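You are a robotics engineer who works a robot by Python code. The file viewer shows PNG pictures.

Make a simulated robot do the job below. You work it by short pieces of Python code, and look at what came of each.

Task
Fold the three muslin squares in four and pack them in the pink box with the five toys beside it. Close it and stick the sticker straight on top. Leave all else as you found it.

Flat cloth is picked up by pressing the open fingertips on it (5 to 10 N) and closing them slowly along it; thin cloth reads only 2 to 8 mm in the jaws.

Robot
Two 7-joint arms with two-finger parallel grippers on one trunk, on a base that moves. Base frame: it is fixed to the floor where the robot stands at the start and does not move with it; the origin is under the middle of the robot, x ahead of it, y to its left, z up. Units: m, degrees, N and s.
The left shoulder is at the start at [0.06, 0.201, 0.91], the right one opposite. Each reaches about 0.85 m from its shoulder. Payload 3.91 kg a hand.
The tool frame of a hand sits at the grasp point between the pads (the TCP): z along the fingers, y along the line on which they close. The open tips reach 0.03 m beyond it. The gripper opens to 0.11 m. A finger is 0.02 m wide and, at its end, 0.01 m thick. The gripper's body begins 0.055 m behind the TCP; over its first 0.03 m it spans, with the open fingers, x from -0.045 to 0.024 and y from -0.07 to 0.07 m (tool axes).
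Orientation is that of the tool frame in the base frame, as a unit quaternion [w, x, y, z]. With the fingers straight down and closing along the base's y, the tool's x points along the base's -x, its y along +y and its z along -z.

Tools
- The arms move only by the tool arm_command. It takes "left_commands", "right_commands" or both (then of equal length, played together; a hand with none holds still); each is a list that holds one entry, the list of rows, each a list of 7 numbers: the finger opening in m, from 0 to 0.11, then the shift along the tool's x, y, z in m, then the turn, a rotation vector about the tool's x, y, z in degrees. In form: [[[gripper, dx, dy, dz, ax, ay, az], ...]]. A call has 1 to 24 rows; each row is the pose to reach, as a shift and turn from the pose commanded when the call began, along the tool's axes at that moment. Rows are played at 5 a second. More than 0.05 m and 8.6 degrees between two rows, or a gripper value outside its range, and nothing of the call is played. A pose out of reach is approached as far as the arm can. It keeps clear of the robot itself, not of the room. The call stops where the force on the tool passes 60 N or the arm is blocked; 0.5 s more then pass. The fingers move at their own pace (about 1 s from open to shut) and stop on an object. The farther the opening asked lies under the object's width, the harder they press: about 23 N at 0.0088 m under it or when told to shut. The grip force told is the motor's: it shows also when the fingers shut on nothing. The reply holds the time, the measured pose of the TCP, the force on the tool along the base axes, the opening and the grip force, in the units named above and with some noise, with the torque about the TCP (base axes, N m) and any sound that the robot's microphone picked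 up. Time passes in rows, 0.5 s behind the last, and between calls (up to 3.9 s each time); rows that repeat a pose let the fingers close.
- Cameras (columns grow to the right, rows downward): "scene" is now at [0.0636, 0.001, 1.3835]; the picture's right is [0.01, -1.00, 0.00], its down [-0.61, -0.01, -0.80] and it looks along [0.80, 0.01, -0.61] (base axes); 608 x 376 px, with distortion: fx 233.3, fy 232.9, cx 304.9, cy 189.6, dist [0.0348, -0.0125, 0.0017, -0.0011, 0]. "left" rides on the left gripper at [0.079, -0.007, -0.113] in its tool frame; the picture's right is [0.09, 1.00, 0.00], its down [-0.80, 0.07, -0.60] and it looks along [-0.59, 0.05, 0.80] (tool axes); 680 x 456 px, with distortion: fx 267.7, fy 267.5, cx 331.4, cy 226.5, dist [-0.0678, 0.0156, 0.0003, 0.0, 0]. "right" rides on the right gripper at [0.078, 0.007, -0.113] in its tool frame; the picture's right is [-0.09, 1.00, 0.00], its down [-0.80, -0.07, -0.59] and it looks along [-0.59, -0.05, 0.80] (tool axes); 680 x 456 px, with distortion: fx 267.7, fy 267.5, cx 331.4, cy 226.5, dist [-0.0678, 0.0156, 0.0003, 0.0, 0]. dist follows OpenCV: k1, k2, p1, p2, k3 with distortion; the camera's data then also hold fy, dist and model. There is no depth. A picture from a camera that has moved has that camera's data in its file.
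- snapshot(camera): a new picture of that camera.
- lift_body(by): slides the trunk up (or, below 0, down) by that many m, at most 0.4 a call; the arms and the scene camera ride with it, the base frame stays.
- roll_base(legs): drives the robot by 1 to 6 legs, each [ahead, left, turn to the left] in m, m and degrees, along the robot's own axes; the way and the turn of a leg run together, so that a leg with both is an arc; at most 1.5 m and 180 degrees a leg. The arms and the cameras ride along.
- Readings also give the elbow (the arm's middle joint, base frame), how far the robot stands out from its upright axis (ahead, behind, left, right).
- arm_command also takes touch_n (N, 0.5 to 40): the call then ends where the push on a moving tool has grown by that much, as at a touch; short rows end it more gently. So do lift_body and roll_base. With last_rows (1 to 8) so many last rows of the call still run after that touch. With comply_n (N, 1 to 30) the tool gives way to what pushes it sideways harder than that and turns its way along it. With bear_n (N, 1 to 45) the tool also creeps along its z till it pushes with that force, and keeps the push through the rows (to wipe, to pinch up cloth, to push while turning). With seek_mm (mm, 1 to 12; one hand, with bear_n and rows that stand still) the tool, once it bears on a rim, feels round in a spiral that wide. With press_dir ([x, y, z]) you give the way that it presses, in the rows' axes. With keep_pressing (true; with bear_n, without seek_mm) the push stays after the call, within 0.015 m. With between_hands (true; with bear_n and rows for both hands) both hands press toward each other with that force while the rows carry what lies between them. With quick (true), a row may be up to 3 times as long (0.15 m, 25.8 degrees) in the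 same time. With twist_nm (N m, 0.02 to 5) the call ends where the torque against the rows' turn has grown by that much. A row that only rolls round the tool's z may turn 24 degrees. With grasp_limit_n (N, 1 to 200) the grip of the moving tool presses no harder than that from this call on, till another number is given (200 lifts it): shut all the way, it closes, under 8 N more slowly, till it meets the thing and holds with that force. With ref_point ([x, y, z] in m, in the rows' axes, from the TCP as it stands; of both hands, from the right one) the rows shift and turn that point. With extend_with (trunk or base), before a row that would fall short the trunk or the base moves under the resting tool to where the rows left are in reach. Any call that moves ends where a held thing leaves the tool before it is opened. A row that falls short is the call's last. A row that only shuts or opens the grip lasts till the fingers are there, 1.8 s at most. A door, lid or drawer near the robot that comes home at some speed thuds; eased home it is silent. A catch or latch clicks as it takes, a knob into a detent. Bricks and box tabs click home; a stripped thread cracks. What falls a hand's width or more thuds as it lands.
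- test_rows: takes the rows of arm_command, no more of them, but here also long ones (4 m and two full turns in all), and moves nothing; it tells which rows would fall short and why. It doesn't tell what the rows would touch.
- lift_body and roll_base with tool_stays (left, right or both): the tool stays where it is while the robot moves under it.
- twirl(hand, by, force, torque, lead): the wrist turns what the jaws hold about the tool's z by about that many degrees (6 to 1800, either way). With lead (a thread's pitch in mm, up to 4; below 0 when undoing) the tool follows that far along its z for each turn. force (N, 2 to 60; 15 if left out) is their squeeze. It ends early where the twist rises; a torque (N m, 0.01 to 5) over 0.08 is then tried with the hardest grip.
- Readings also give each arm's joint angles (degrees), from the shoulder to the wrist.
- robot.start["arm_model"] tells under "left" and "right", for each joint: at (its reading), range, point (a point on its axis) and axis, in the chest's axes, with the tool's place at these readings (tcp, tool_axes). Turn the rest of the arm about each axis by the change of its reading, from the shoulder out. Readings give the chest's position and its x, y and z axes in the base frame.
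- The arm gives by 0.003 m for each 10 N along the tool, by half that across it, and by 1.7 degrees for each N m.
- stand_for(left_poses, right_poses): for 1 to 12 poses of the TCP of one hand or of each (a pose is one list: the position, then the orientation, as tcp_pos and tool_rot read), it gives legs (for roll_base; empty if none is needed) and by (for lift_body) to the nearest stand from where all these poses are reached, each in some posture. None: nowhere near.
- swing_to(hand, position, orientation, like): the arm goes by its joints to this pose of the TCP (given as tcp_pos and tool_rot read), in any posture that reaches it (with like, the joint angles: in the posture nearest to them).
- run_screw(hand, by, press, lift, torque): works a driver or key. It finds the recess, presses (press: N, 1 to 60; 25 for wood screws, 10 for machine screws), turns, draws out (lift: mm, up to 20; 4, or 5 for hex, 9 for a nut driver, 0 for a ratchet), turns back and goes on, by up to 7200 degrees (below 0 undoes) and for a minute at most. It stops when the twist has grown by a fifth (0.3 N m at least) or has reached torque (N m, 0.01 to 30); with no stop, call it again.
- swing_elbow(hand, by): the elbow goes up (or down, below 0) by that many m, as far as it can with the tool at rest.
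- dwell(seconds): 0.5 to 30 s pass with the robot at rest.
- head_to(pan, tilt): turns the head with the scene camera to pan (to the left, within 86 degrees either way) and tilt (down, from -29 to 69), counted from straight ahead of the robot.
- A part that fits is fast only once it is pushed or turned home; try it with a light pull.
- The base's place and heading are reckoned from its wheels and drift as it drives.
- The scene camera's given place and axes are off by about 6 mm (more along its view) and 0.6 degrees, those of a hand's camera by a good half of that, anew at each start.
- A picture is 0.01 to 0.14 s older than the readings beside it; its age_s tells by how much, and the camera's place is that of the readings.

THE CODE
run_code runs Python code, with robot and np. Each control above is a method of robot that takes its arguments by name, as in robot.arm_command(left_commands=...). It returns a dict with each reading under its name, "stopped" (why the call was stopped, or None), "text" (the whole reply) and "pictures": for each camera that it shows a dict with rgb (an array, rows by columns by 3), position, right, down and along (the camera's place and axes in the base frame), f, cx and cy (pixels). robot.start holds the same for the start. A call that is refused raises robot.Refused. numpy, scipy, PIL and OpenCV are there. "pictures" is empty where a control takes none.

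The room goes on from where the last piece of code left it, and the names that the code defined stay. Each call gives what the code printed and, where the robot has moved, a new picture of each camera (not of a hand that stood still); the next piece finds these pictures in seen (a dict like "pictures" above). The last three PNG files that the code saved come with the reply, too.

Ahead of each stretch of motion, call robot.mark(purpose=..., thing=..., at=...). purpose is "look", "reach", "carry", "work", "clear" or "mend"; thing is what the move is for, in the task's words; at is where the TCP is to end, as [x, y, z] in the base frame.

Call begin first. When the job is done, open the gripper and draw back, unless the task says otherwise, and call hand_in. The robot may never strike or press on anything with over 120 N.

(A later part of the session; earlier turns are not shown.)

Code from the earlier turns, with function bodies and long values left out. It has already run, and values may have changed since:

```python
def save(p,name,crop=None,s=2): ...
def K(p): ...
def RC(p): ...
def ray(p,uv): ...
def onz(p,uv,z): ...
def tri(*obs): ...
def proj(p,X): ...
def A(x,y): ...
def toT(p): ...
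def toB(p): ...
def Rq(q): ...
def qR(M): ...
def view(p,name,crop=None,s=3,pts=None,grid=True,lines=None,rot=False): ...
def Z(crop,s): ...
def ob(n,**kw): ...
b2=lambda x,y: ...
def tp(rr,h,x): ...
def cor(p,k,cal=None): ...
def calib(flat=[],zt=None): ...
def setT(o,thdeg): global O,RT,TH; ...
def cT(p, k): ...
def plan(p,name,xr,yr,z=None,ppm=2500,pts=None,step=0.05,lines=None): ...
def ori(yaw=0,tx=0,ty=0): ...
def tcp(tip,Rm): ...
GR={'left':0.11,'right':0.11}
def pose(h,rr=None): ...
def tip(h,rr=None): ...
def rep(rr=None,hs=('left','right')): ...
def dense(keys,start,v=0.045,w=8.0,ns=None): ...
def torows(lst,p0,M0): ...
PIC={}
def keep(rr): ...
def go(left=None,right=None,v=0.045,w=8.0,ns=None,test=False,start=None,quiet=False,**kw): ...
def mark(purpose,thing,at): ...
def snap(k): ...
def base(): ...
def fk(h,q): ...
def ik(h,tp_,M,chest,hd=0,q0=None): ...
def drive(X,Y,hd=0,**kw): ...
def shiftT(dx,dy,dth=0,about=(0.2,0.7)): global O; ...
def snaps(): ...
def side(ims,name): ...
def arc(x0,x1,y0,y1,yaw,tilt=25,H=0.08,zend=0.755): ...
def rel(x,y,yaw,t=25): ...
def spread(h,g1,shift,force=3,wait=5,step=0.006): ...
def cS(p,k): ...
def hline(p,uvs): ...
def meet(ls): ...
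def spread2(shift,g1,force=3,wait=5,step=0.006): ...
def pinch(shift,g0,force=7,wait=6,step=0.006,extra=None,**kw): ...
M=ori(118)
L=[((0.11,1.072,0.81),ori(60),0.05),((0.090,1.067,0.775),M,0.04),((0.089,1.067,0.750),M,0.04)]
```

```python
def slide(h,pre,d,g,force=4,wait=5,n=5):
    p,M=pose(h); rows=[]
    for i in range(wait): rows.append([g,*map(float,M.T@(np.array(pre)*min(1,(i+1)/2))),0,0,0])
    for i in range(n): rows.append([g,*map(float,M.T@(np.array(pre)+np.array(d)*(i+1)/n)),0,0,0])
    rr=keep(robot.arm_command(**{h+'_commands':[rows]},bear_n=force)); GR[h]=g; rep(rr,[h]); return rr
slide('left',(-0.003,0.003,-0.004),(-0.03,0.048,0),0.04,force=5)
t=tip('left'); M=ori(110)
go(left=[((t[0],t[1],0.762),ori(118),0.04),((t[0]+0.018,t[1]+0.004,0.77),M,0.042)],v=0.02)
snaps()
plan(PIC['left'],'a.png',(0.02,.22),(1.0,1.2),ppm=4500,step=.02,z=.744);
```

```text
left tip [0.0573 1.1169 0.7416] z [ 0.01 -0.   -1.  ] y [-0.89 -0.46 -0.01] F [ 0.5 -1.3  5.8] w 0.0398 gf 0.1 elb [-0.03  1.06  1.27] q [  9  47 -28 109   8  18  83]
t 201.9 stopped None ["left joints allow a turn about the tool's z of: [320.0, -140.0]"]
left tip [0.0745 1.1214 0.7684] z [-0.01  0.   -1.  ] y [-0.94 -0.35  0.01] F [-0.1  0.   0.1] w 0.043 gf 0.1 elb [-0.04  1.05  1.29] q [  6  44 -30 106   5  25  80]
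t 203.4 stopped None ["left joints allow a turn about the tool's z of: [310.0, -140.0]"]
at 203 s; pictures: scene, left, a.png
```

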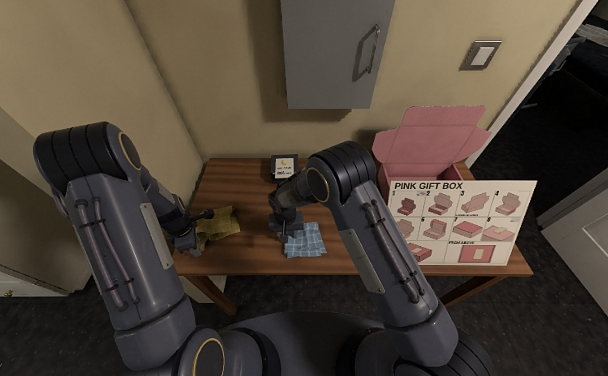

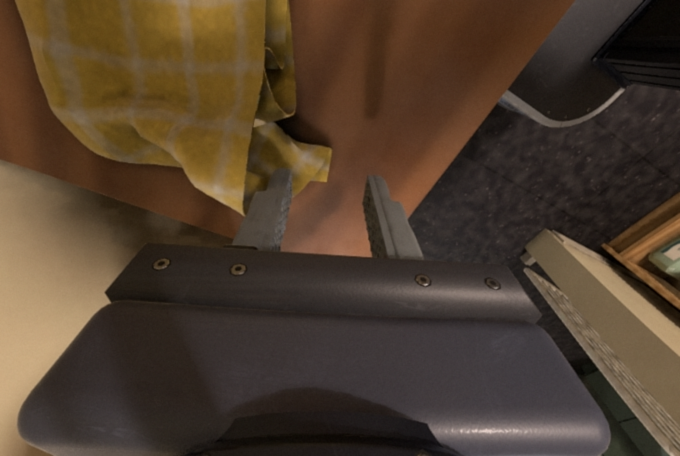

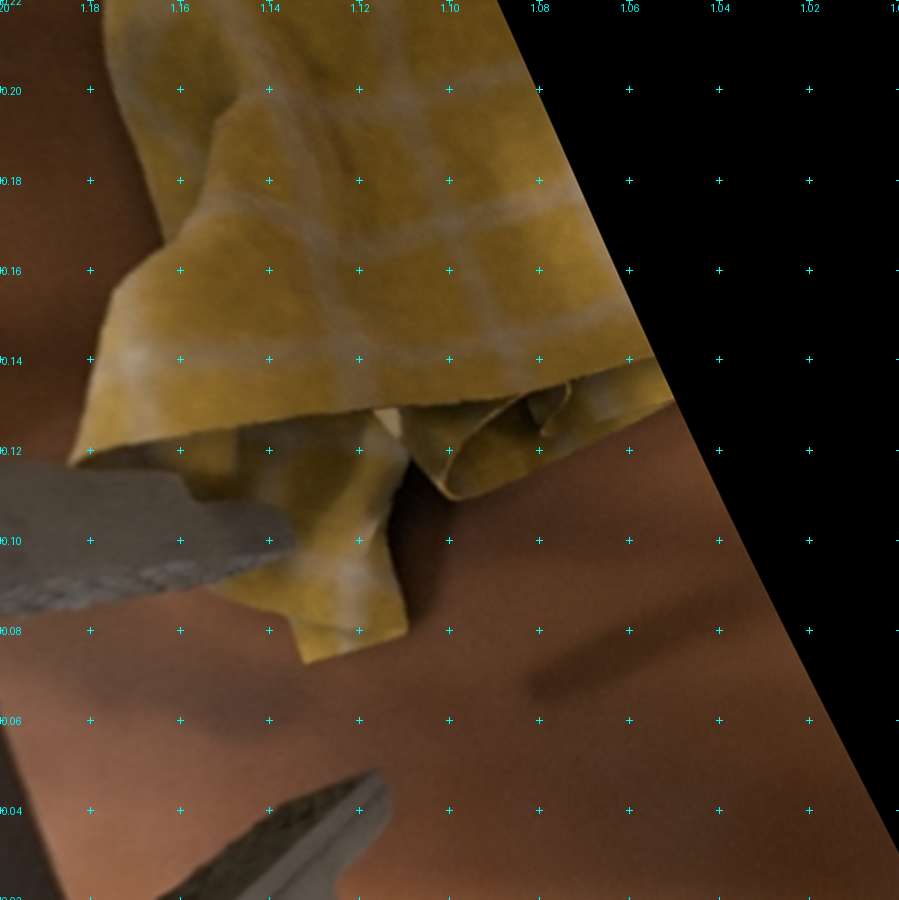

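```python
mark("mend","yellow muslin square, top corner",(0.16,1.03,0.83))
go(left=[((0.10,1.09,0.805),ori(90),0.042),((0.15,1.035,0.805),ori(55),0.04)])
snaps()
side([plan(PIC['left'],None,(0.08,.26),(.94,1.12),ppm=4200,step=.02,z=.75),plan(PIC['right'],None,(0.08,.26),(.94,1.12),ppm=4200,step=.02,z=.75)],'a.png')
```

```text
left tip [0.1495 1.0353 0.8051] z [ 0.  0. -1.] y [-0.82  0.57 -0.  ] F [-0.   0.4 -0.3] w 0.0398 gf 0.1 elb [-0.03  1.02  1.3 ] q [ -1  45 -19  98 -11  35  52]
t 205.6 stopped None ["left joints allow a turn about the tool's z of: [260.0, -170.0]"]
at 206 s; pictures: scene, left, a.png
```

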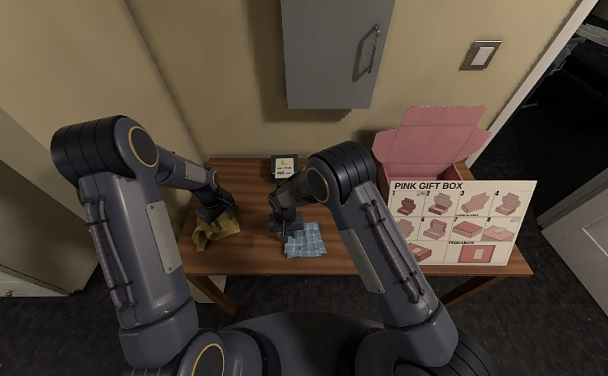

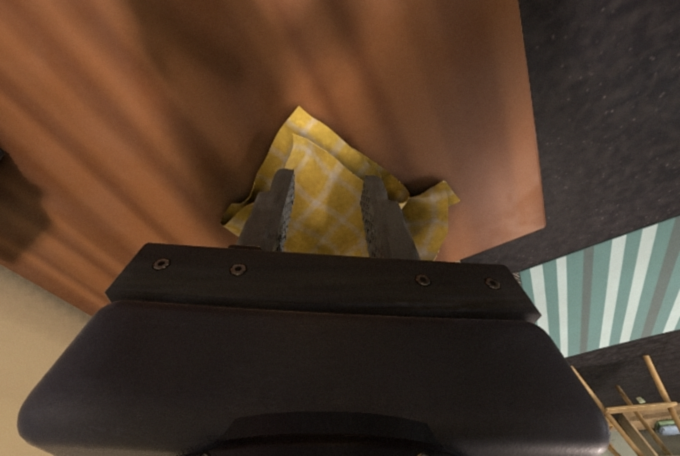

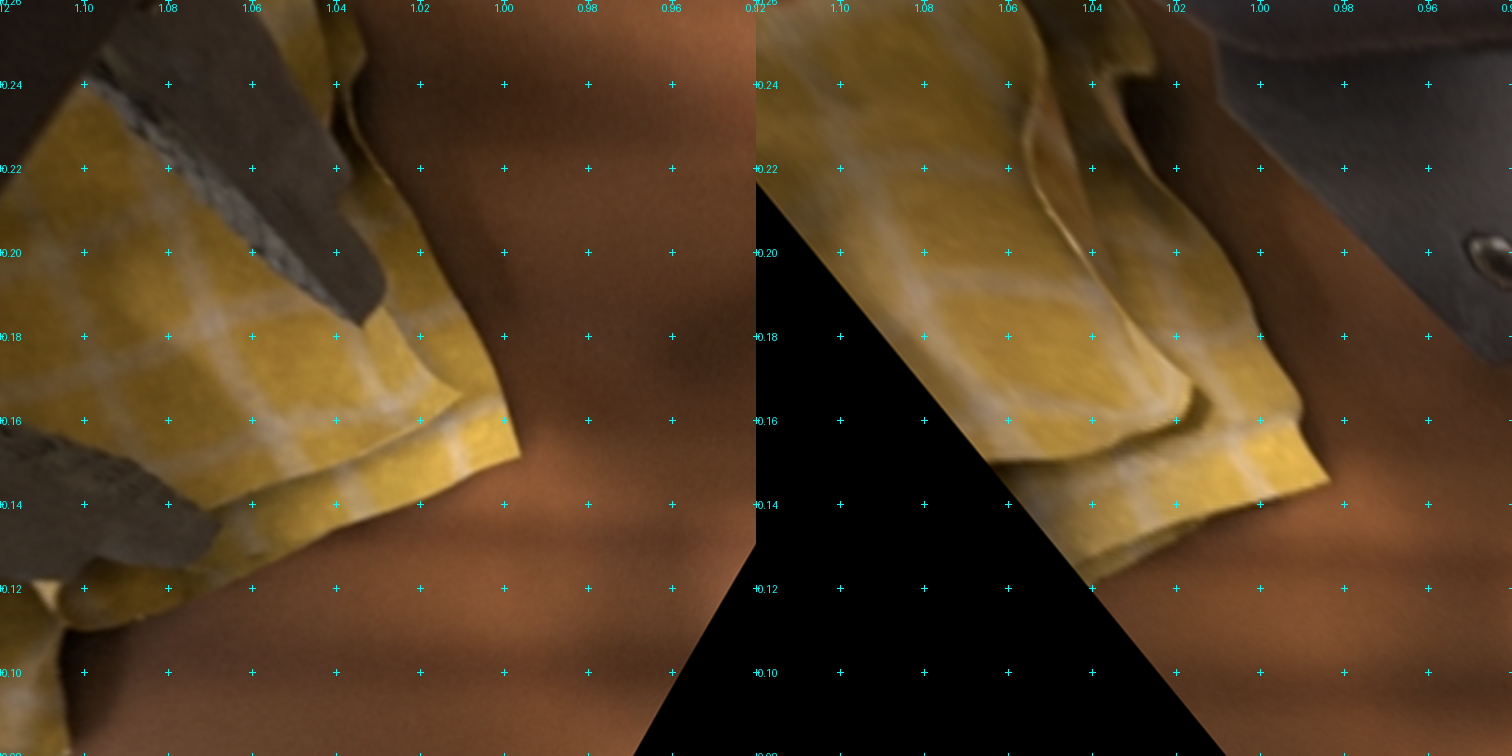

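```python
M=ori(-19,-2,-6)
go(left=[((0.167,1.022,0.775),M,0.042),((0.169,1.023,0.756),M,0.042)],ns=[0,2],quiet=True)
pinch({'left':(0,0,-0.005)},0.042,force=4,extra={'left':M[:,1]*0.02})
t=tip('left')
go(left=[((t[0],t[1],t[2]+0.012),M,0),((t[0]-0.005,t[1]-0.01,0.80),ori(-15),0)],v=0.02)
snaps()
view(PIC['left'],'a.png',(200,20,480,280),3.5);
```

```text
left tip [0.1755 1.0397 0.7441] z [-0.04 -0.1  -0.99] y [ 0.32  0.94 -0.11] F [-0.1 -1.2  4.2] w 0.0019 gf 9.0 elb [-0.01  1.1   1.22] q [ 21  55   5  86 -28  41 -15]
t 212.1 stopped None ["left joints allow a turn about the tool's z of: [180.0, -240.0]"]
left tip [0.1704 1.0305 0.7987] z [ 0. -0. -1.] y [ 0.26  0.97 -0.  ] F [-0.2  0.1 -0.6] w 0.0019 gf 9.3 elb [-0.03  1.07  1.27] q [ 12  46  -1  93 -30  40  -4]
t 213.6 stopped None ["left joints allow a turn about the tool's z of: [190.0, -240.0]"]
at 214 s; pictures: scene, left, a.png
```

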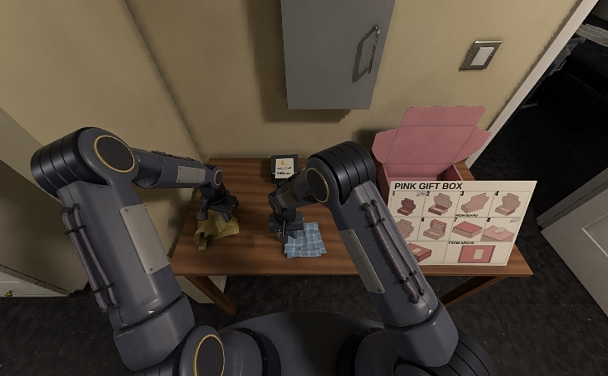

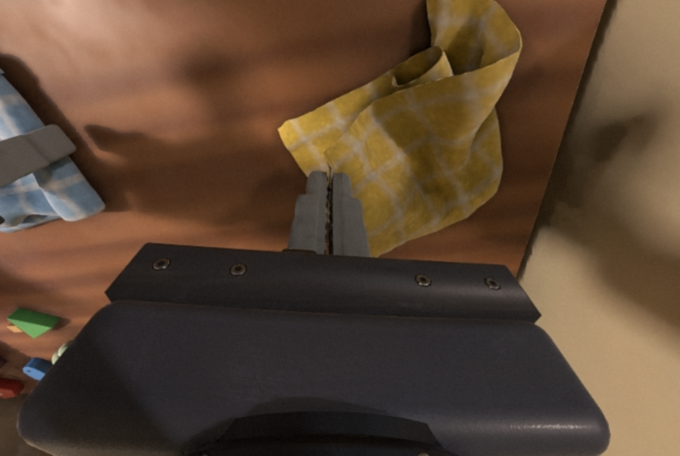

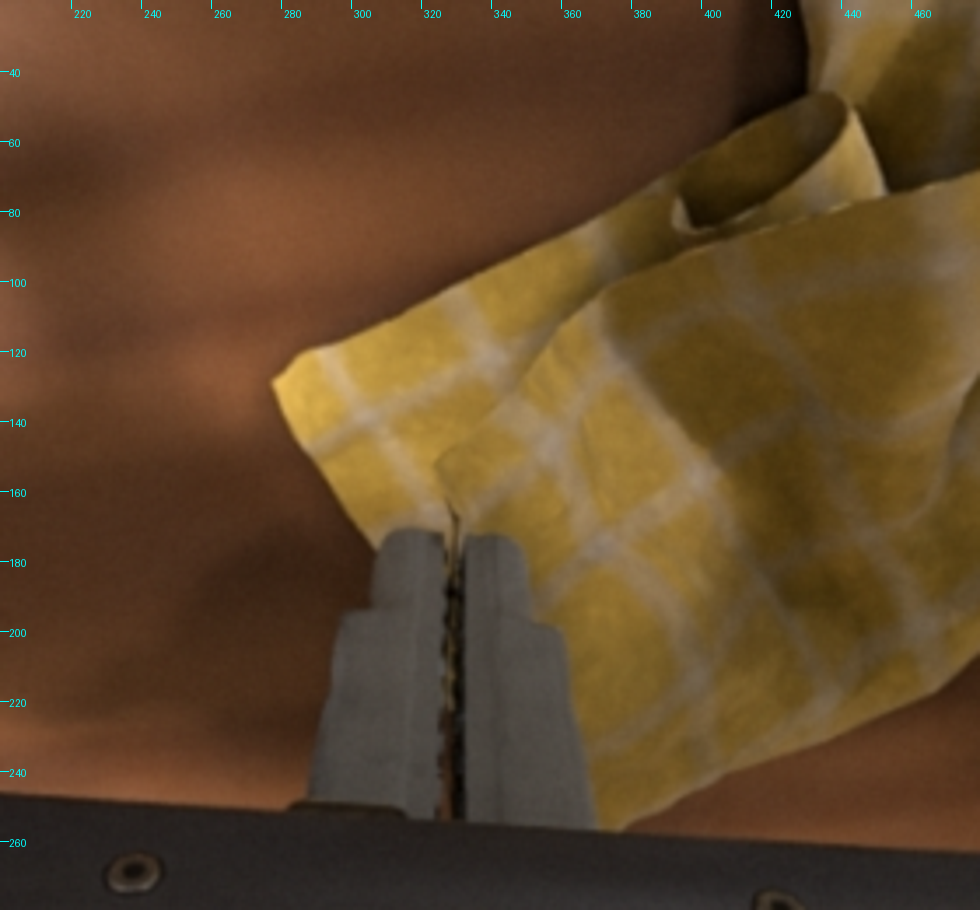

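```python
MR=ori(25,9,4)
L=[((0.19,1.07,0.83),ori(-20),0),((0.21,1.12,0.85),ori(-25),0),((0.215,1.13,0.855),ori(-25),0)]
a=tip('right')
Rr=[((a[0],a[1]+0.01,0.80),ori(10),0.04),((0.14,0.92,0.81),ori(20,6,3),0.04),((0.15,0.99,0.80),MR,0.04)]
go(L,Rr,test=True); go(L,Rr,v=0.03)
snaps()
plan(PIC['right'],'a.png',(0.06,.28),(.92,1.16),ppm=4200,step=.02,z=.745);
```

```text
7 rows: every row is in reach
left tip [0.2149 1.1298 0.8556] z [ 0.  0. -1.] y [0.42 0.91 0.  ] F [ 0.4  0.  -0.2] w 0.0019 gf 8.5 elb [-0.05  1.11  1.26] q [ 22  45   5  75 -28  56 -28]
right tip [0.1499 0.9889 0.8012] z [ 0.16  0.07 -0.99] y [-0.42  0.91 -0.  ] F [-0.5  0.4  0. ] w 0.0401 gf 0.0 elb [-0.05  0.77  1.2 ] q [-50  82  -8  56 -12  49  30]
t 216.5 stopped None ["left joints allow a turn about the tool's z of: [160.0, -240.0]", "right joints allow a turn about the tool's z of: [170.0, -220.0]"]
at 217 s; pictures: scene, right, left, a.png
```

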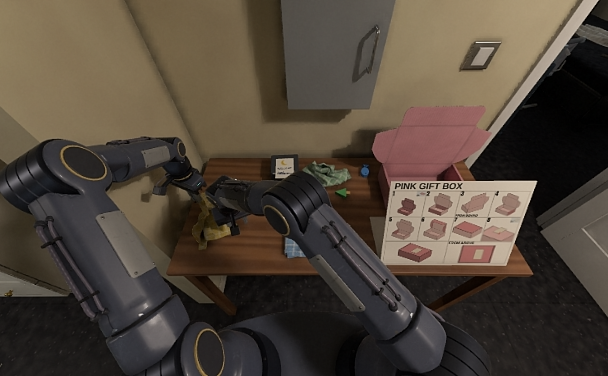

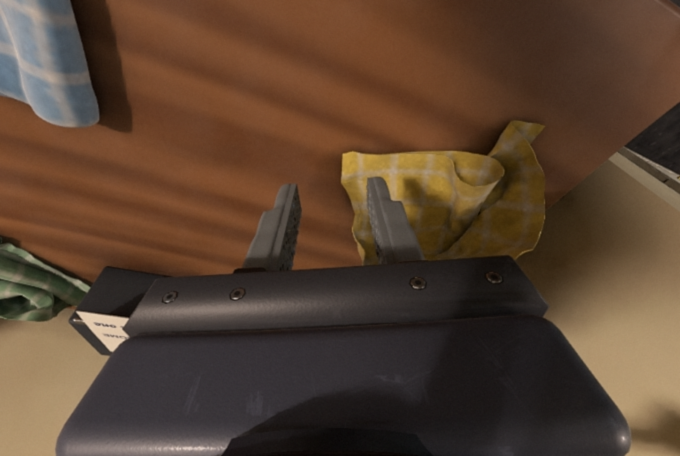

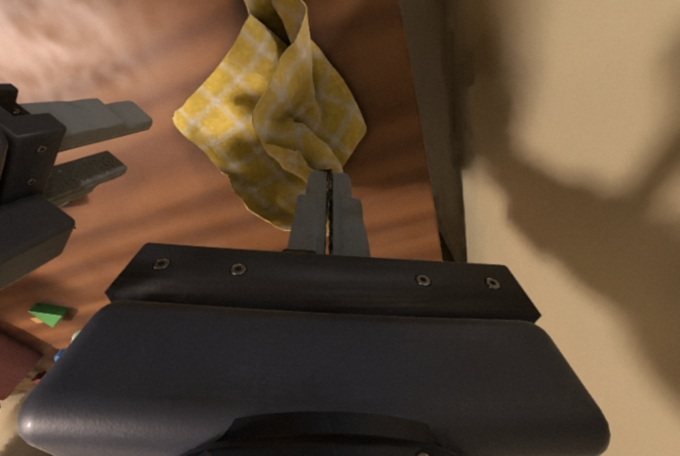

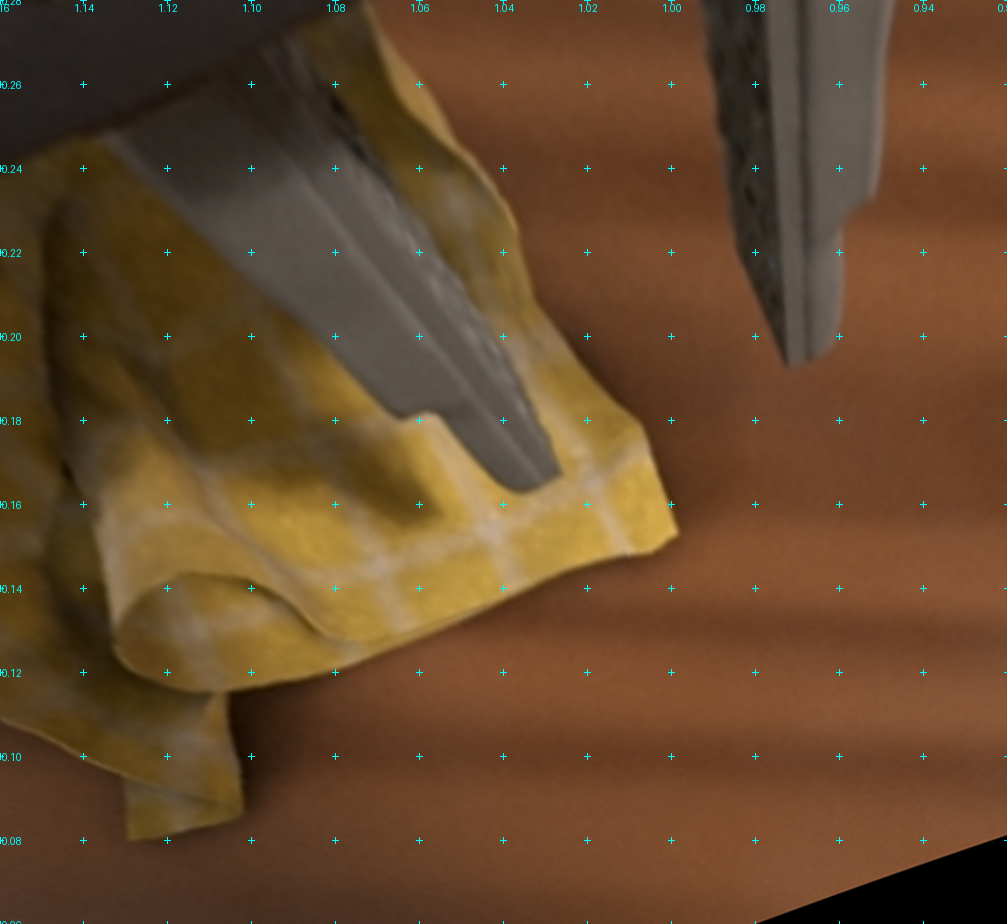

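```python
MR=ori(25,7,3.3)
go(right=[((0.16,1.028,0.77),MR,0.036),((0.16,1.030,0.752),MR,0.036)],ns=[0,2],quiet=True)
pinch({'right':(0,0,-0.004)},0.036,force=5,step=0.005)
t=tip('right')
go(right=[((t[0],t[1],t[2]+0.01),MR,0),((t[0]-0.005,t[1]-0.01,0.80),ori(30,7,3),0)],v=0.02)
snaps()
view(PIC['right'],'a.png',(240,60,560,280),3.5);
```

```text
right tip [0.1617 1.0308 0.7434] z [ 0.12  0.06 -0.99] y [-0.42  0.91  0.  ] F [0.  0.  5.4] w 0.0019 gf 20.3 elb [-0.05  0.79  1.11] q [-48  99  -7  31 -11  58  28]
t 222.3 stopped None ["right joints allow a turn about the tool's z of: [150.0, -210.0]"]
right tip [0.1557 1.0205 0.798 ] z [ 0.11  0.05 -0.99] y [-0.5   0.86 -0.02] F [-0.6  0.4  0.2] w 0.0019 gf 19.1 elb [-0.05  0.78  1.16] q [-49  90  -6  39 -12  60  24]
t 223.6 stopped None ["right joints allow a turn about the tool's z of: [160.0, -210.0]"]
at 224 s; pictures: scene, right, a.png
```

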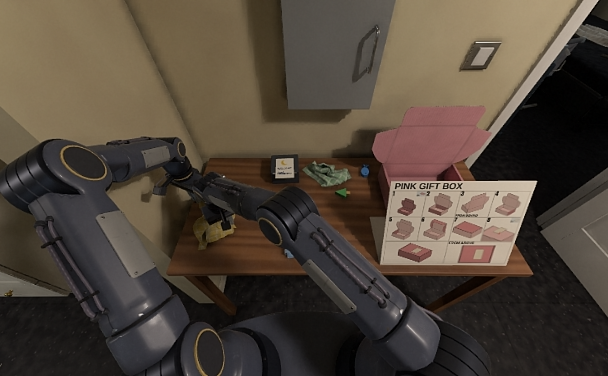

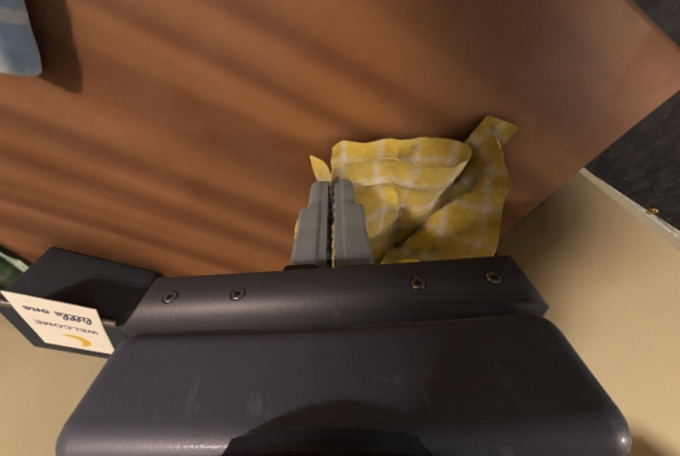

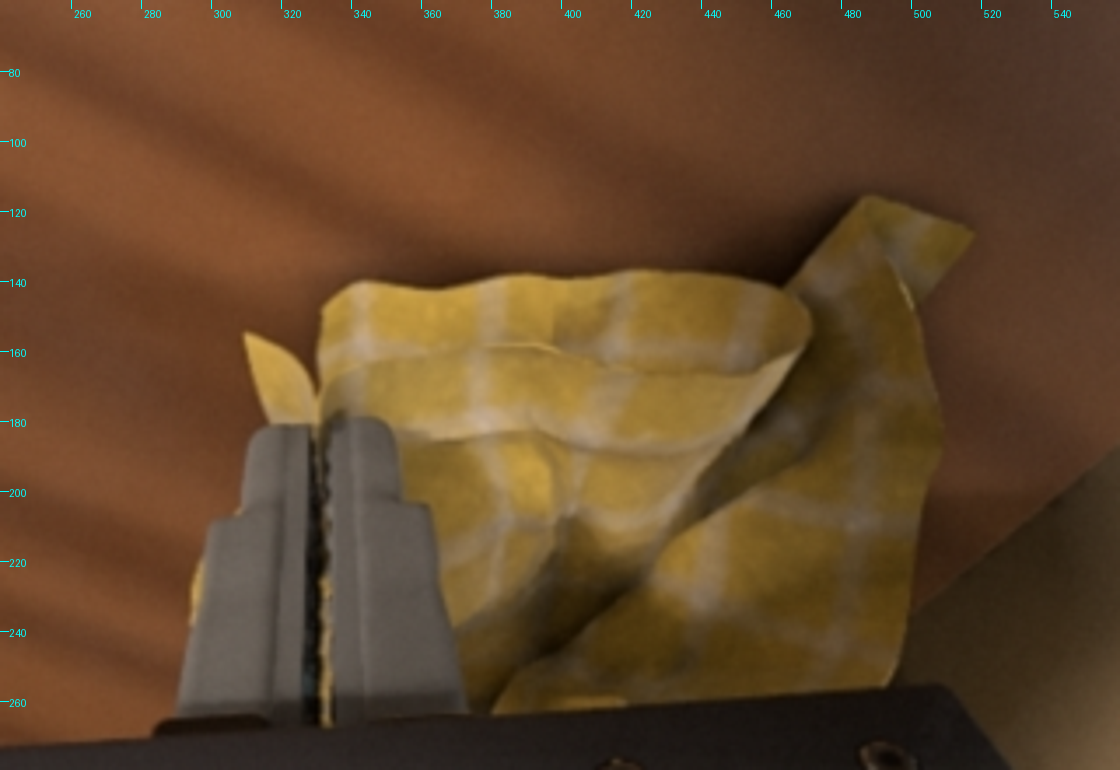

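```python
mark("mend","yellow muslin square, hang it open",(0.12,1.0,1.06))
L=[((0.19,1.13,0.92),ori(-45),0),((0.15,1.12,0.99),ori(-70),0),((0.12,1.112,1.03),ori(-90),0)]
Rr=[((0.135,0.97,0.88),ori(50,4,2),0),((0.125,0.925,0.975),ori(72),0),((0.12,0.90,1.03),ori(90),0)]
go(L,Rr,test=True); go(L,Rr,v=0.03)
snaps()
view(PIC['scene'],'a.png',(130,160,300,270),7);
```

```text
10 rows: every row is in reach
left tip [0.1195 1.1121 1.0293] z [-0.  0. -1.] y [ 1. -0. -0.] F [ 0.1 -0.3 -0.2] w 0.0019 gf 8.7 elb [-0.18  1.1   1.36] q [ 29  17  20  89 -27  73 -92]
right tip [0.1193 0.8999 1.0292] z [ 0.  0. -1.] y [-1.  0. -0.] F [-0.4  0.6 -0.5] w 0.0019 gf 19.9 elb [-0.07  0.65  1.32] q [-42  55   8  61 -20  80 -36]
t 226.5 stopped None ["left joints allow a turn about the tool's z of: [90.0, -270.0]", "right joints allow a turn about the tool's z of: [240.0, -150.0]"]
at 227 s; pictures: scene, right, left, a.png
```

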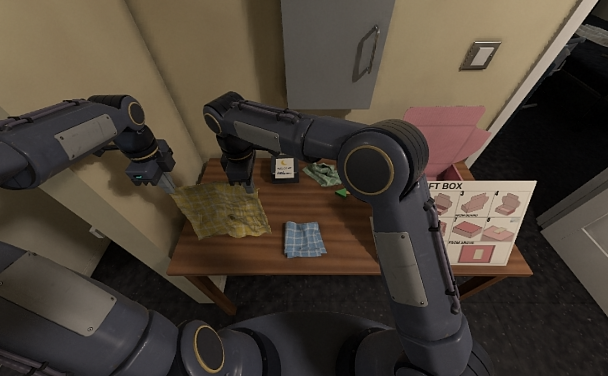

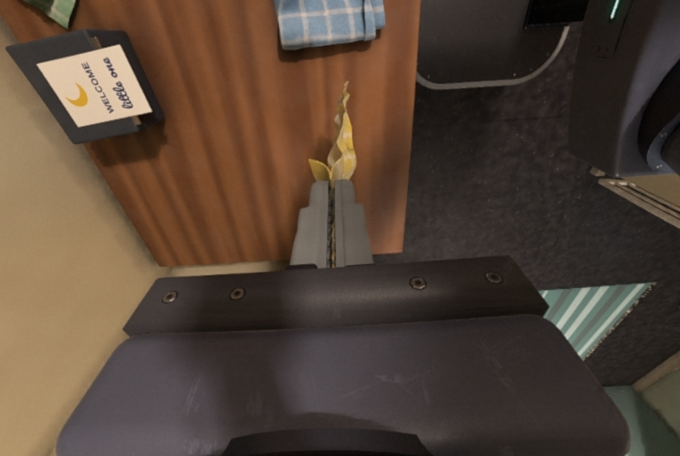

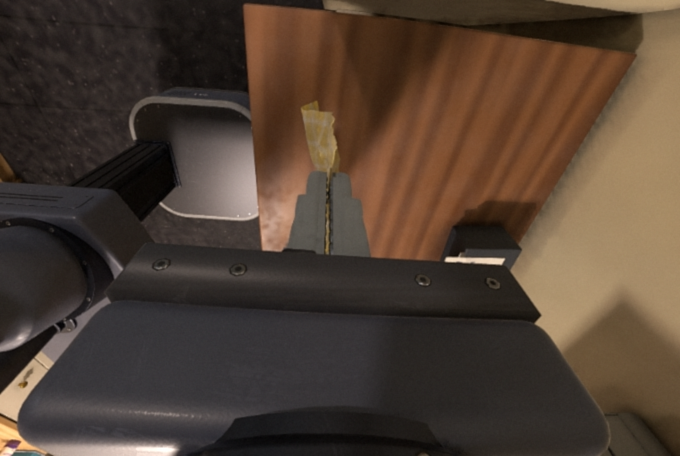

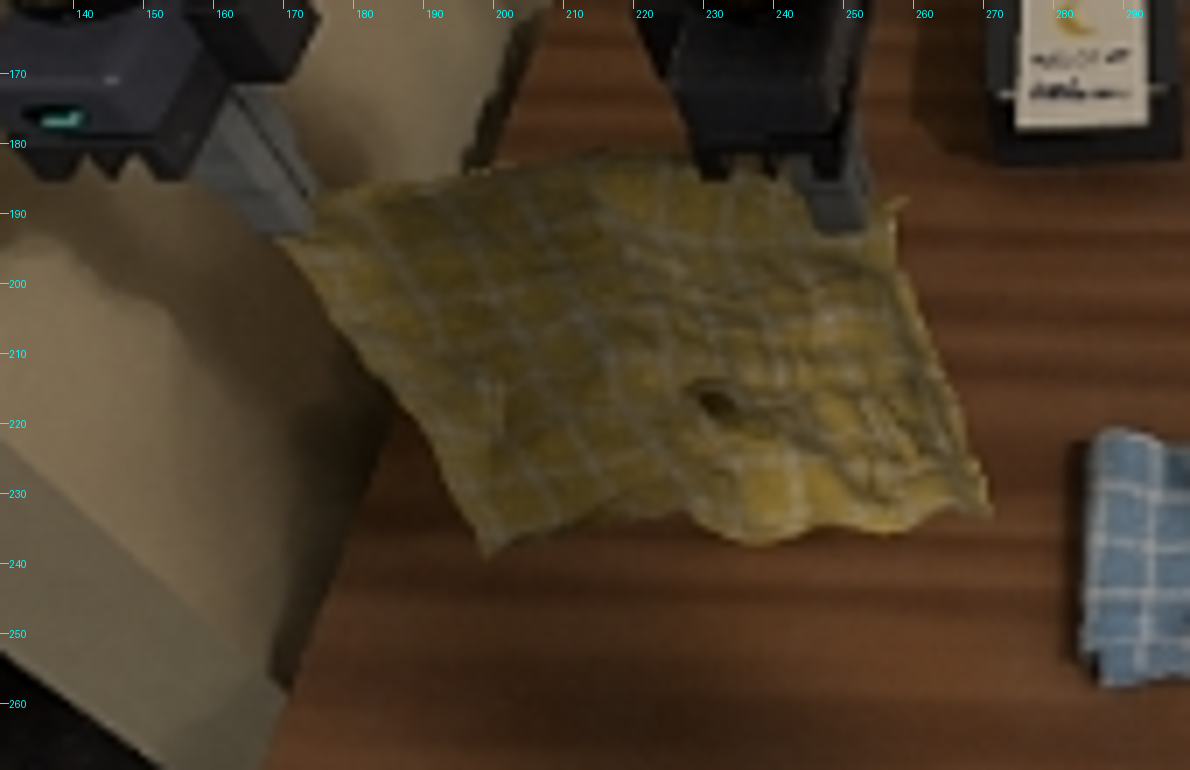

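```python
side([view(PIC['left'],'a.png',(280,85,370,185),7),view(PIC['right'],'a.png',(290,70,380,190),6)],'a.png')
print(tri((PIC['scene'],(198.5,239)),(PIC['left'],(301,107))),tri((PIC['scene'],(271,233)),(PIC['right'],(347,81))))
```

```text
(array([0.0837, 1.1059, 0.8114]), [0.0016, 0.0016]) (array([0.1011, 0.8663, 0.8194]), [0.0012, 0.0012])
at 227 s; pictures: a.png
```

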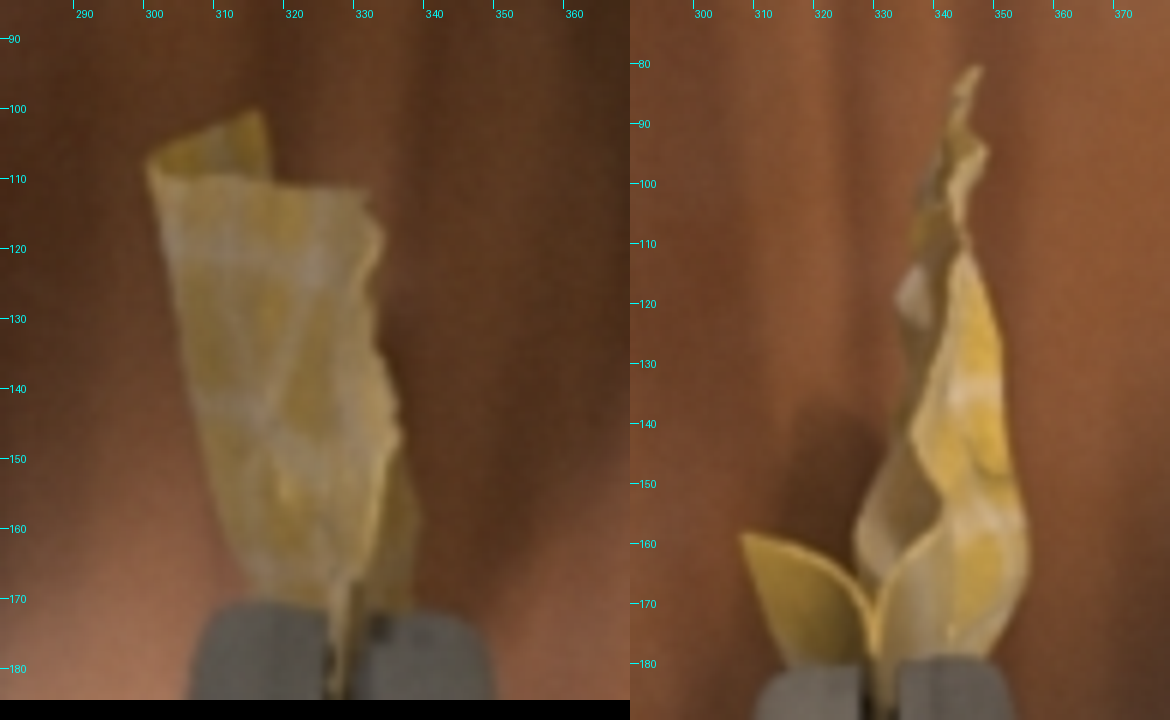

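```python
mark("work","yellow muslin square, first fold",(0.17,1.0,0.785))
path=[(0.19,1.0),(0.228,0.972),(0.212,0.952),(0.165,0.917),(0.115,0.868),(0.075,0.823)]
L=[((x,1.118,z+0.003),ori(-90),0) for x,z in path]; Rr=[((x,0.897,z),ori(90),0) for x,z in path]
go(L,Rr,v=[.03,.015,.012,.02,.02,.02],test=True); go(L,Rr,v=[.03,.015,.012,.02,.02,.02])
snaps()
side([plan(PIC['left'],None,(0.02,.26),(1.0,1.2),ppm=3300,step=.02),plan(PIC['right'],None,(0.02,.26),(.82,1.02),ppm=3300,step=.02)],'a.png')
```

```text
21 rows: every row is in reach
left tip [0.0755 1.1178 0.8264] z [ 0.    0.01 -1.  ] y [1.   0.01 0.  ] F [ 0.2  0.1 -0.1] w 0.0019 gf 8.7 elb [-0.12  1.14  1.3 ] q [ 35  32  12 108 -42  39 -82]
right tip [0.075  0.8971 0.8231] z [ 0. -0. -1.] y [-1.   -0.01 -0.  ] F [-0.5  0.7 -0.2] w 0.0019 gf 20.2 elb [-0.04  0.69  1.26] q [-41  67   4  81 -25  49 -28]
t 231.6 stopped None ["left joints allow a turn about the tool's z of: [100.0, -330.0]", "right joints allow a turn about the tool's z of: [250.0, -160.0]"]
at 232 s; pictures: scene, right, left, a.png
```

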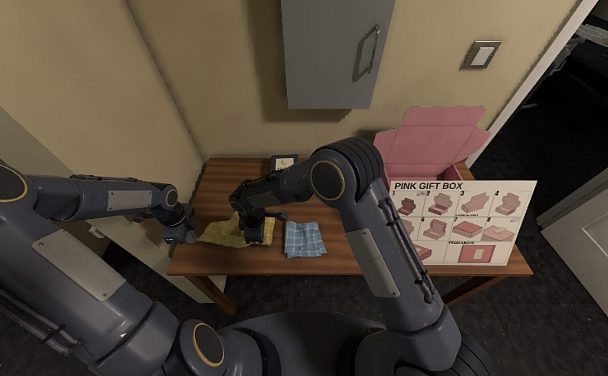

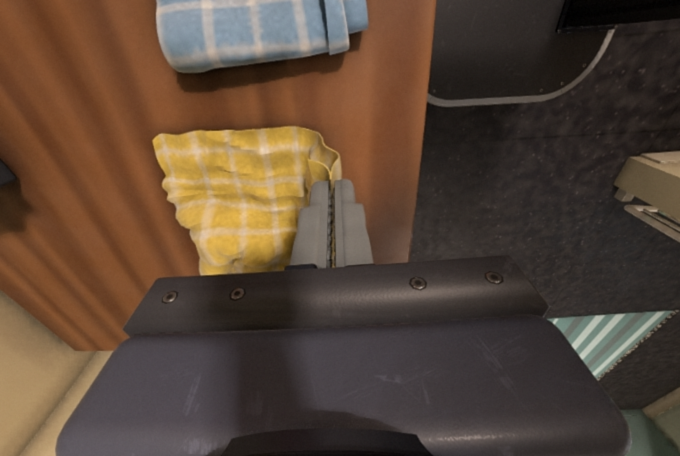

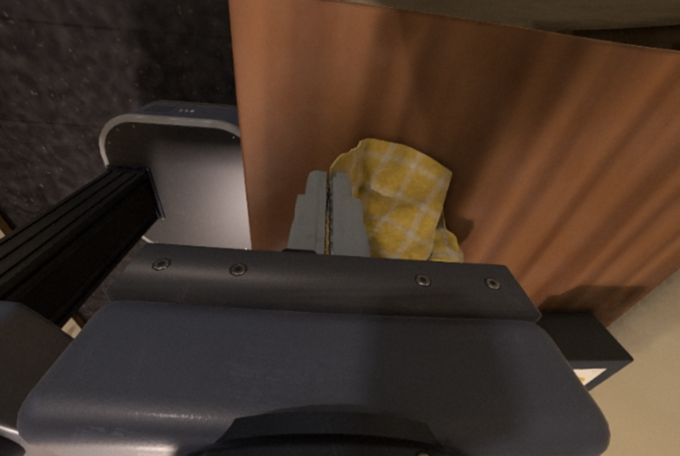

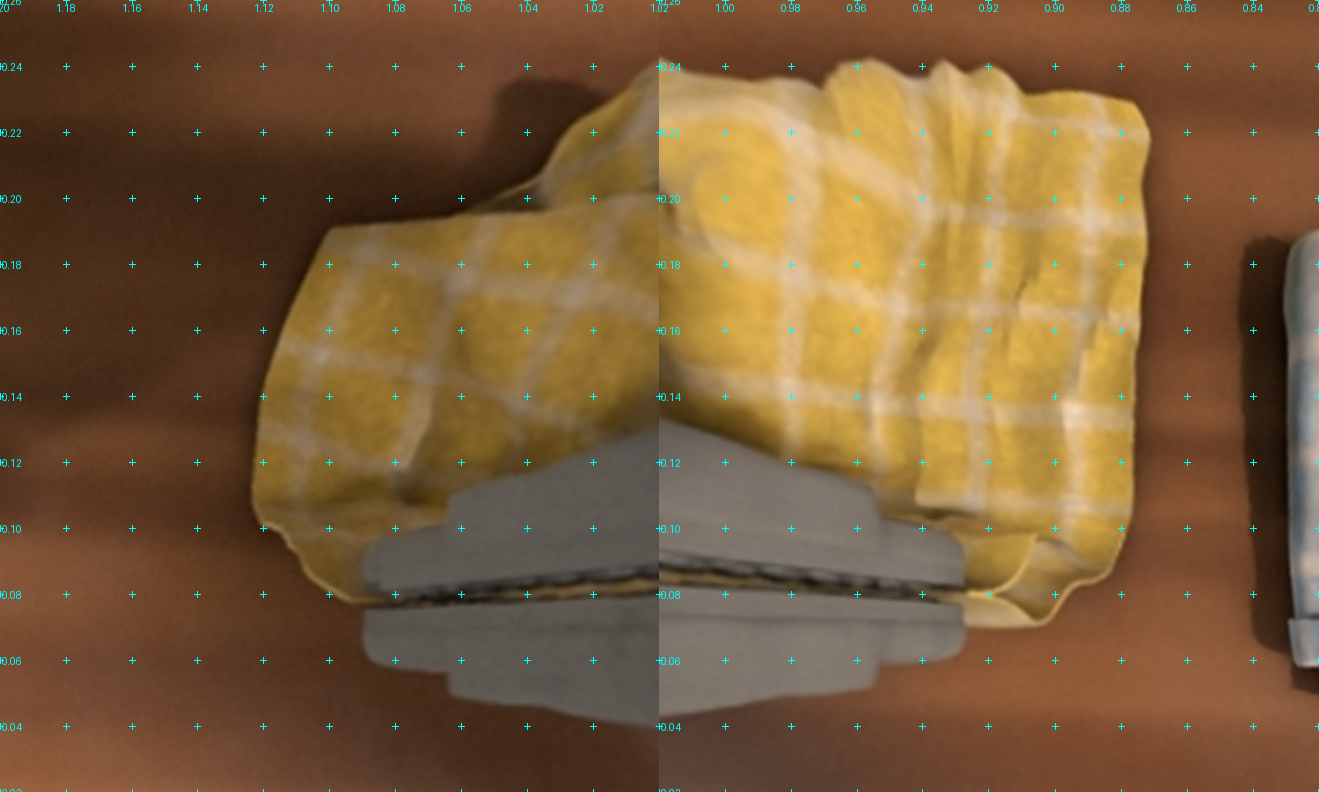

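```python
view(PIC['left'],'a.png',(320,120,490,275),6);
view(PIC['scene'],'b.png',(185,200,295,260),10);
```

```text
at 232 s; pictures: a.png, b.png
```

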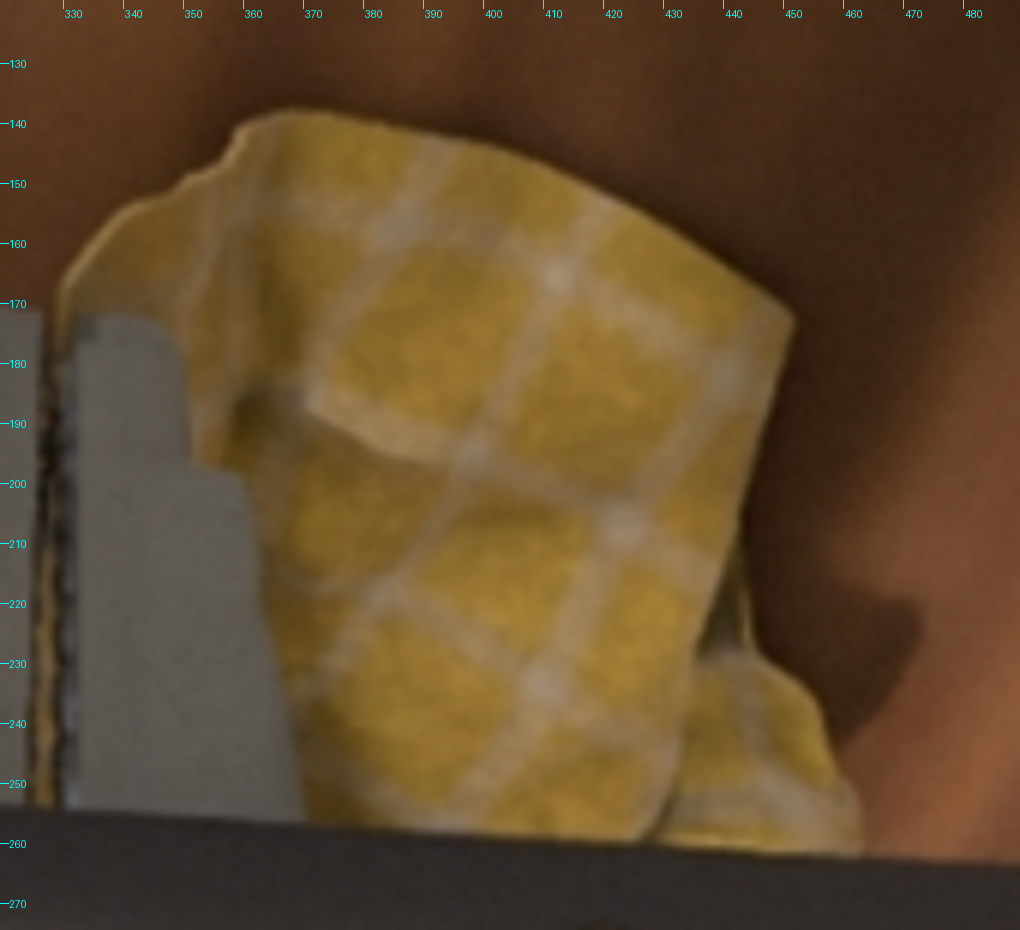

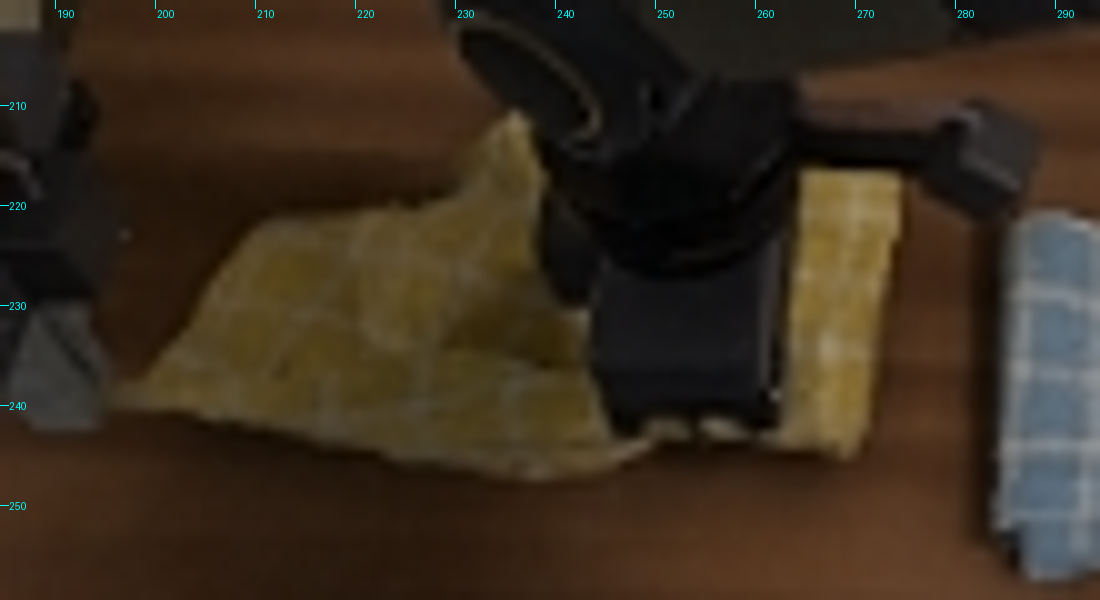

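```python
mark("mend","yellow muslin square, draw it over the table's edge",(0.19,1.0,0.86))
path=[(0.03,0.90),(-0.035,0.965),(-0.065,0.955),(-0.06,0.875)]
L=[((x,1.12,z+0.008),ori(-90),0) for x,z in path]; Rr=[((x,0.897,z),ori(90),0) for x,z in path]
go(L,Rr,v=0.03,test=True); go(L,Rr,v=0.03,quiet=True)
snaps(); view(PIC['scene'],'b.png',(120,220,300,330),6);
path=[(-0.01,0.855),(0.06,0.842),(0.13,0.835),(0.195,0.828)]
L=[((x,1.12,z+0.012),ori(-90),0) for x,z in path]; Rr=[((x,0.897,z),ori(90),0) for x,z in path]
go(L,Rr,v=0.02)
snaps()
side([plan(PIC['left'],None,(0.0,.24),(1.0,1.2),ppm=3300,step=.02),plan(PIC['right'],None,(0.0,.24),(.82,1.02),ppm=3300,step=.02)],'a.png')
```

```text
13 rows: every row is in reach
left tip [0.1958 1.1195 0.8406] z [ 0.  0. -1.] y [ 1. -0.  0.] F [-0.1 -0.2 -0.2] w 0.0019 gf 8.7 elb [-0.06  1.14  1.26] q [ 29  44  15  81 -38  55 -86]
right tip [0.1954 0.8972 0.8296] z [ 0.01  0.   -1.  ] y [-1.   -0.01 -0.01] F [-0.5  0.4  0.2] w 0.0019 gf 20.0 elb [0.   0.68 1.2 ] q [-33  77   6  53 -25  64 -42]
t 240.1 stopped None ["left joints allow a turn about the tool's z of: [100.0, -320.0]", "right joints allow a turn about the tool's z of: [240.0, -140.0]"]
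at 240 s; pictures: scene, right, left, b.png, a.png
```

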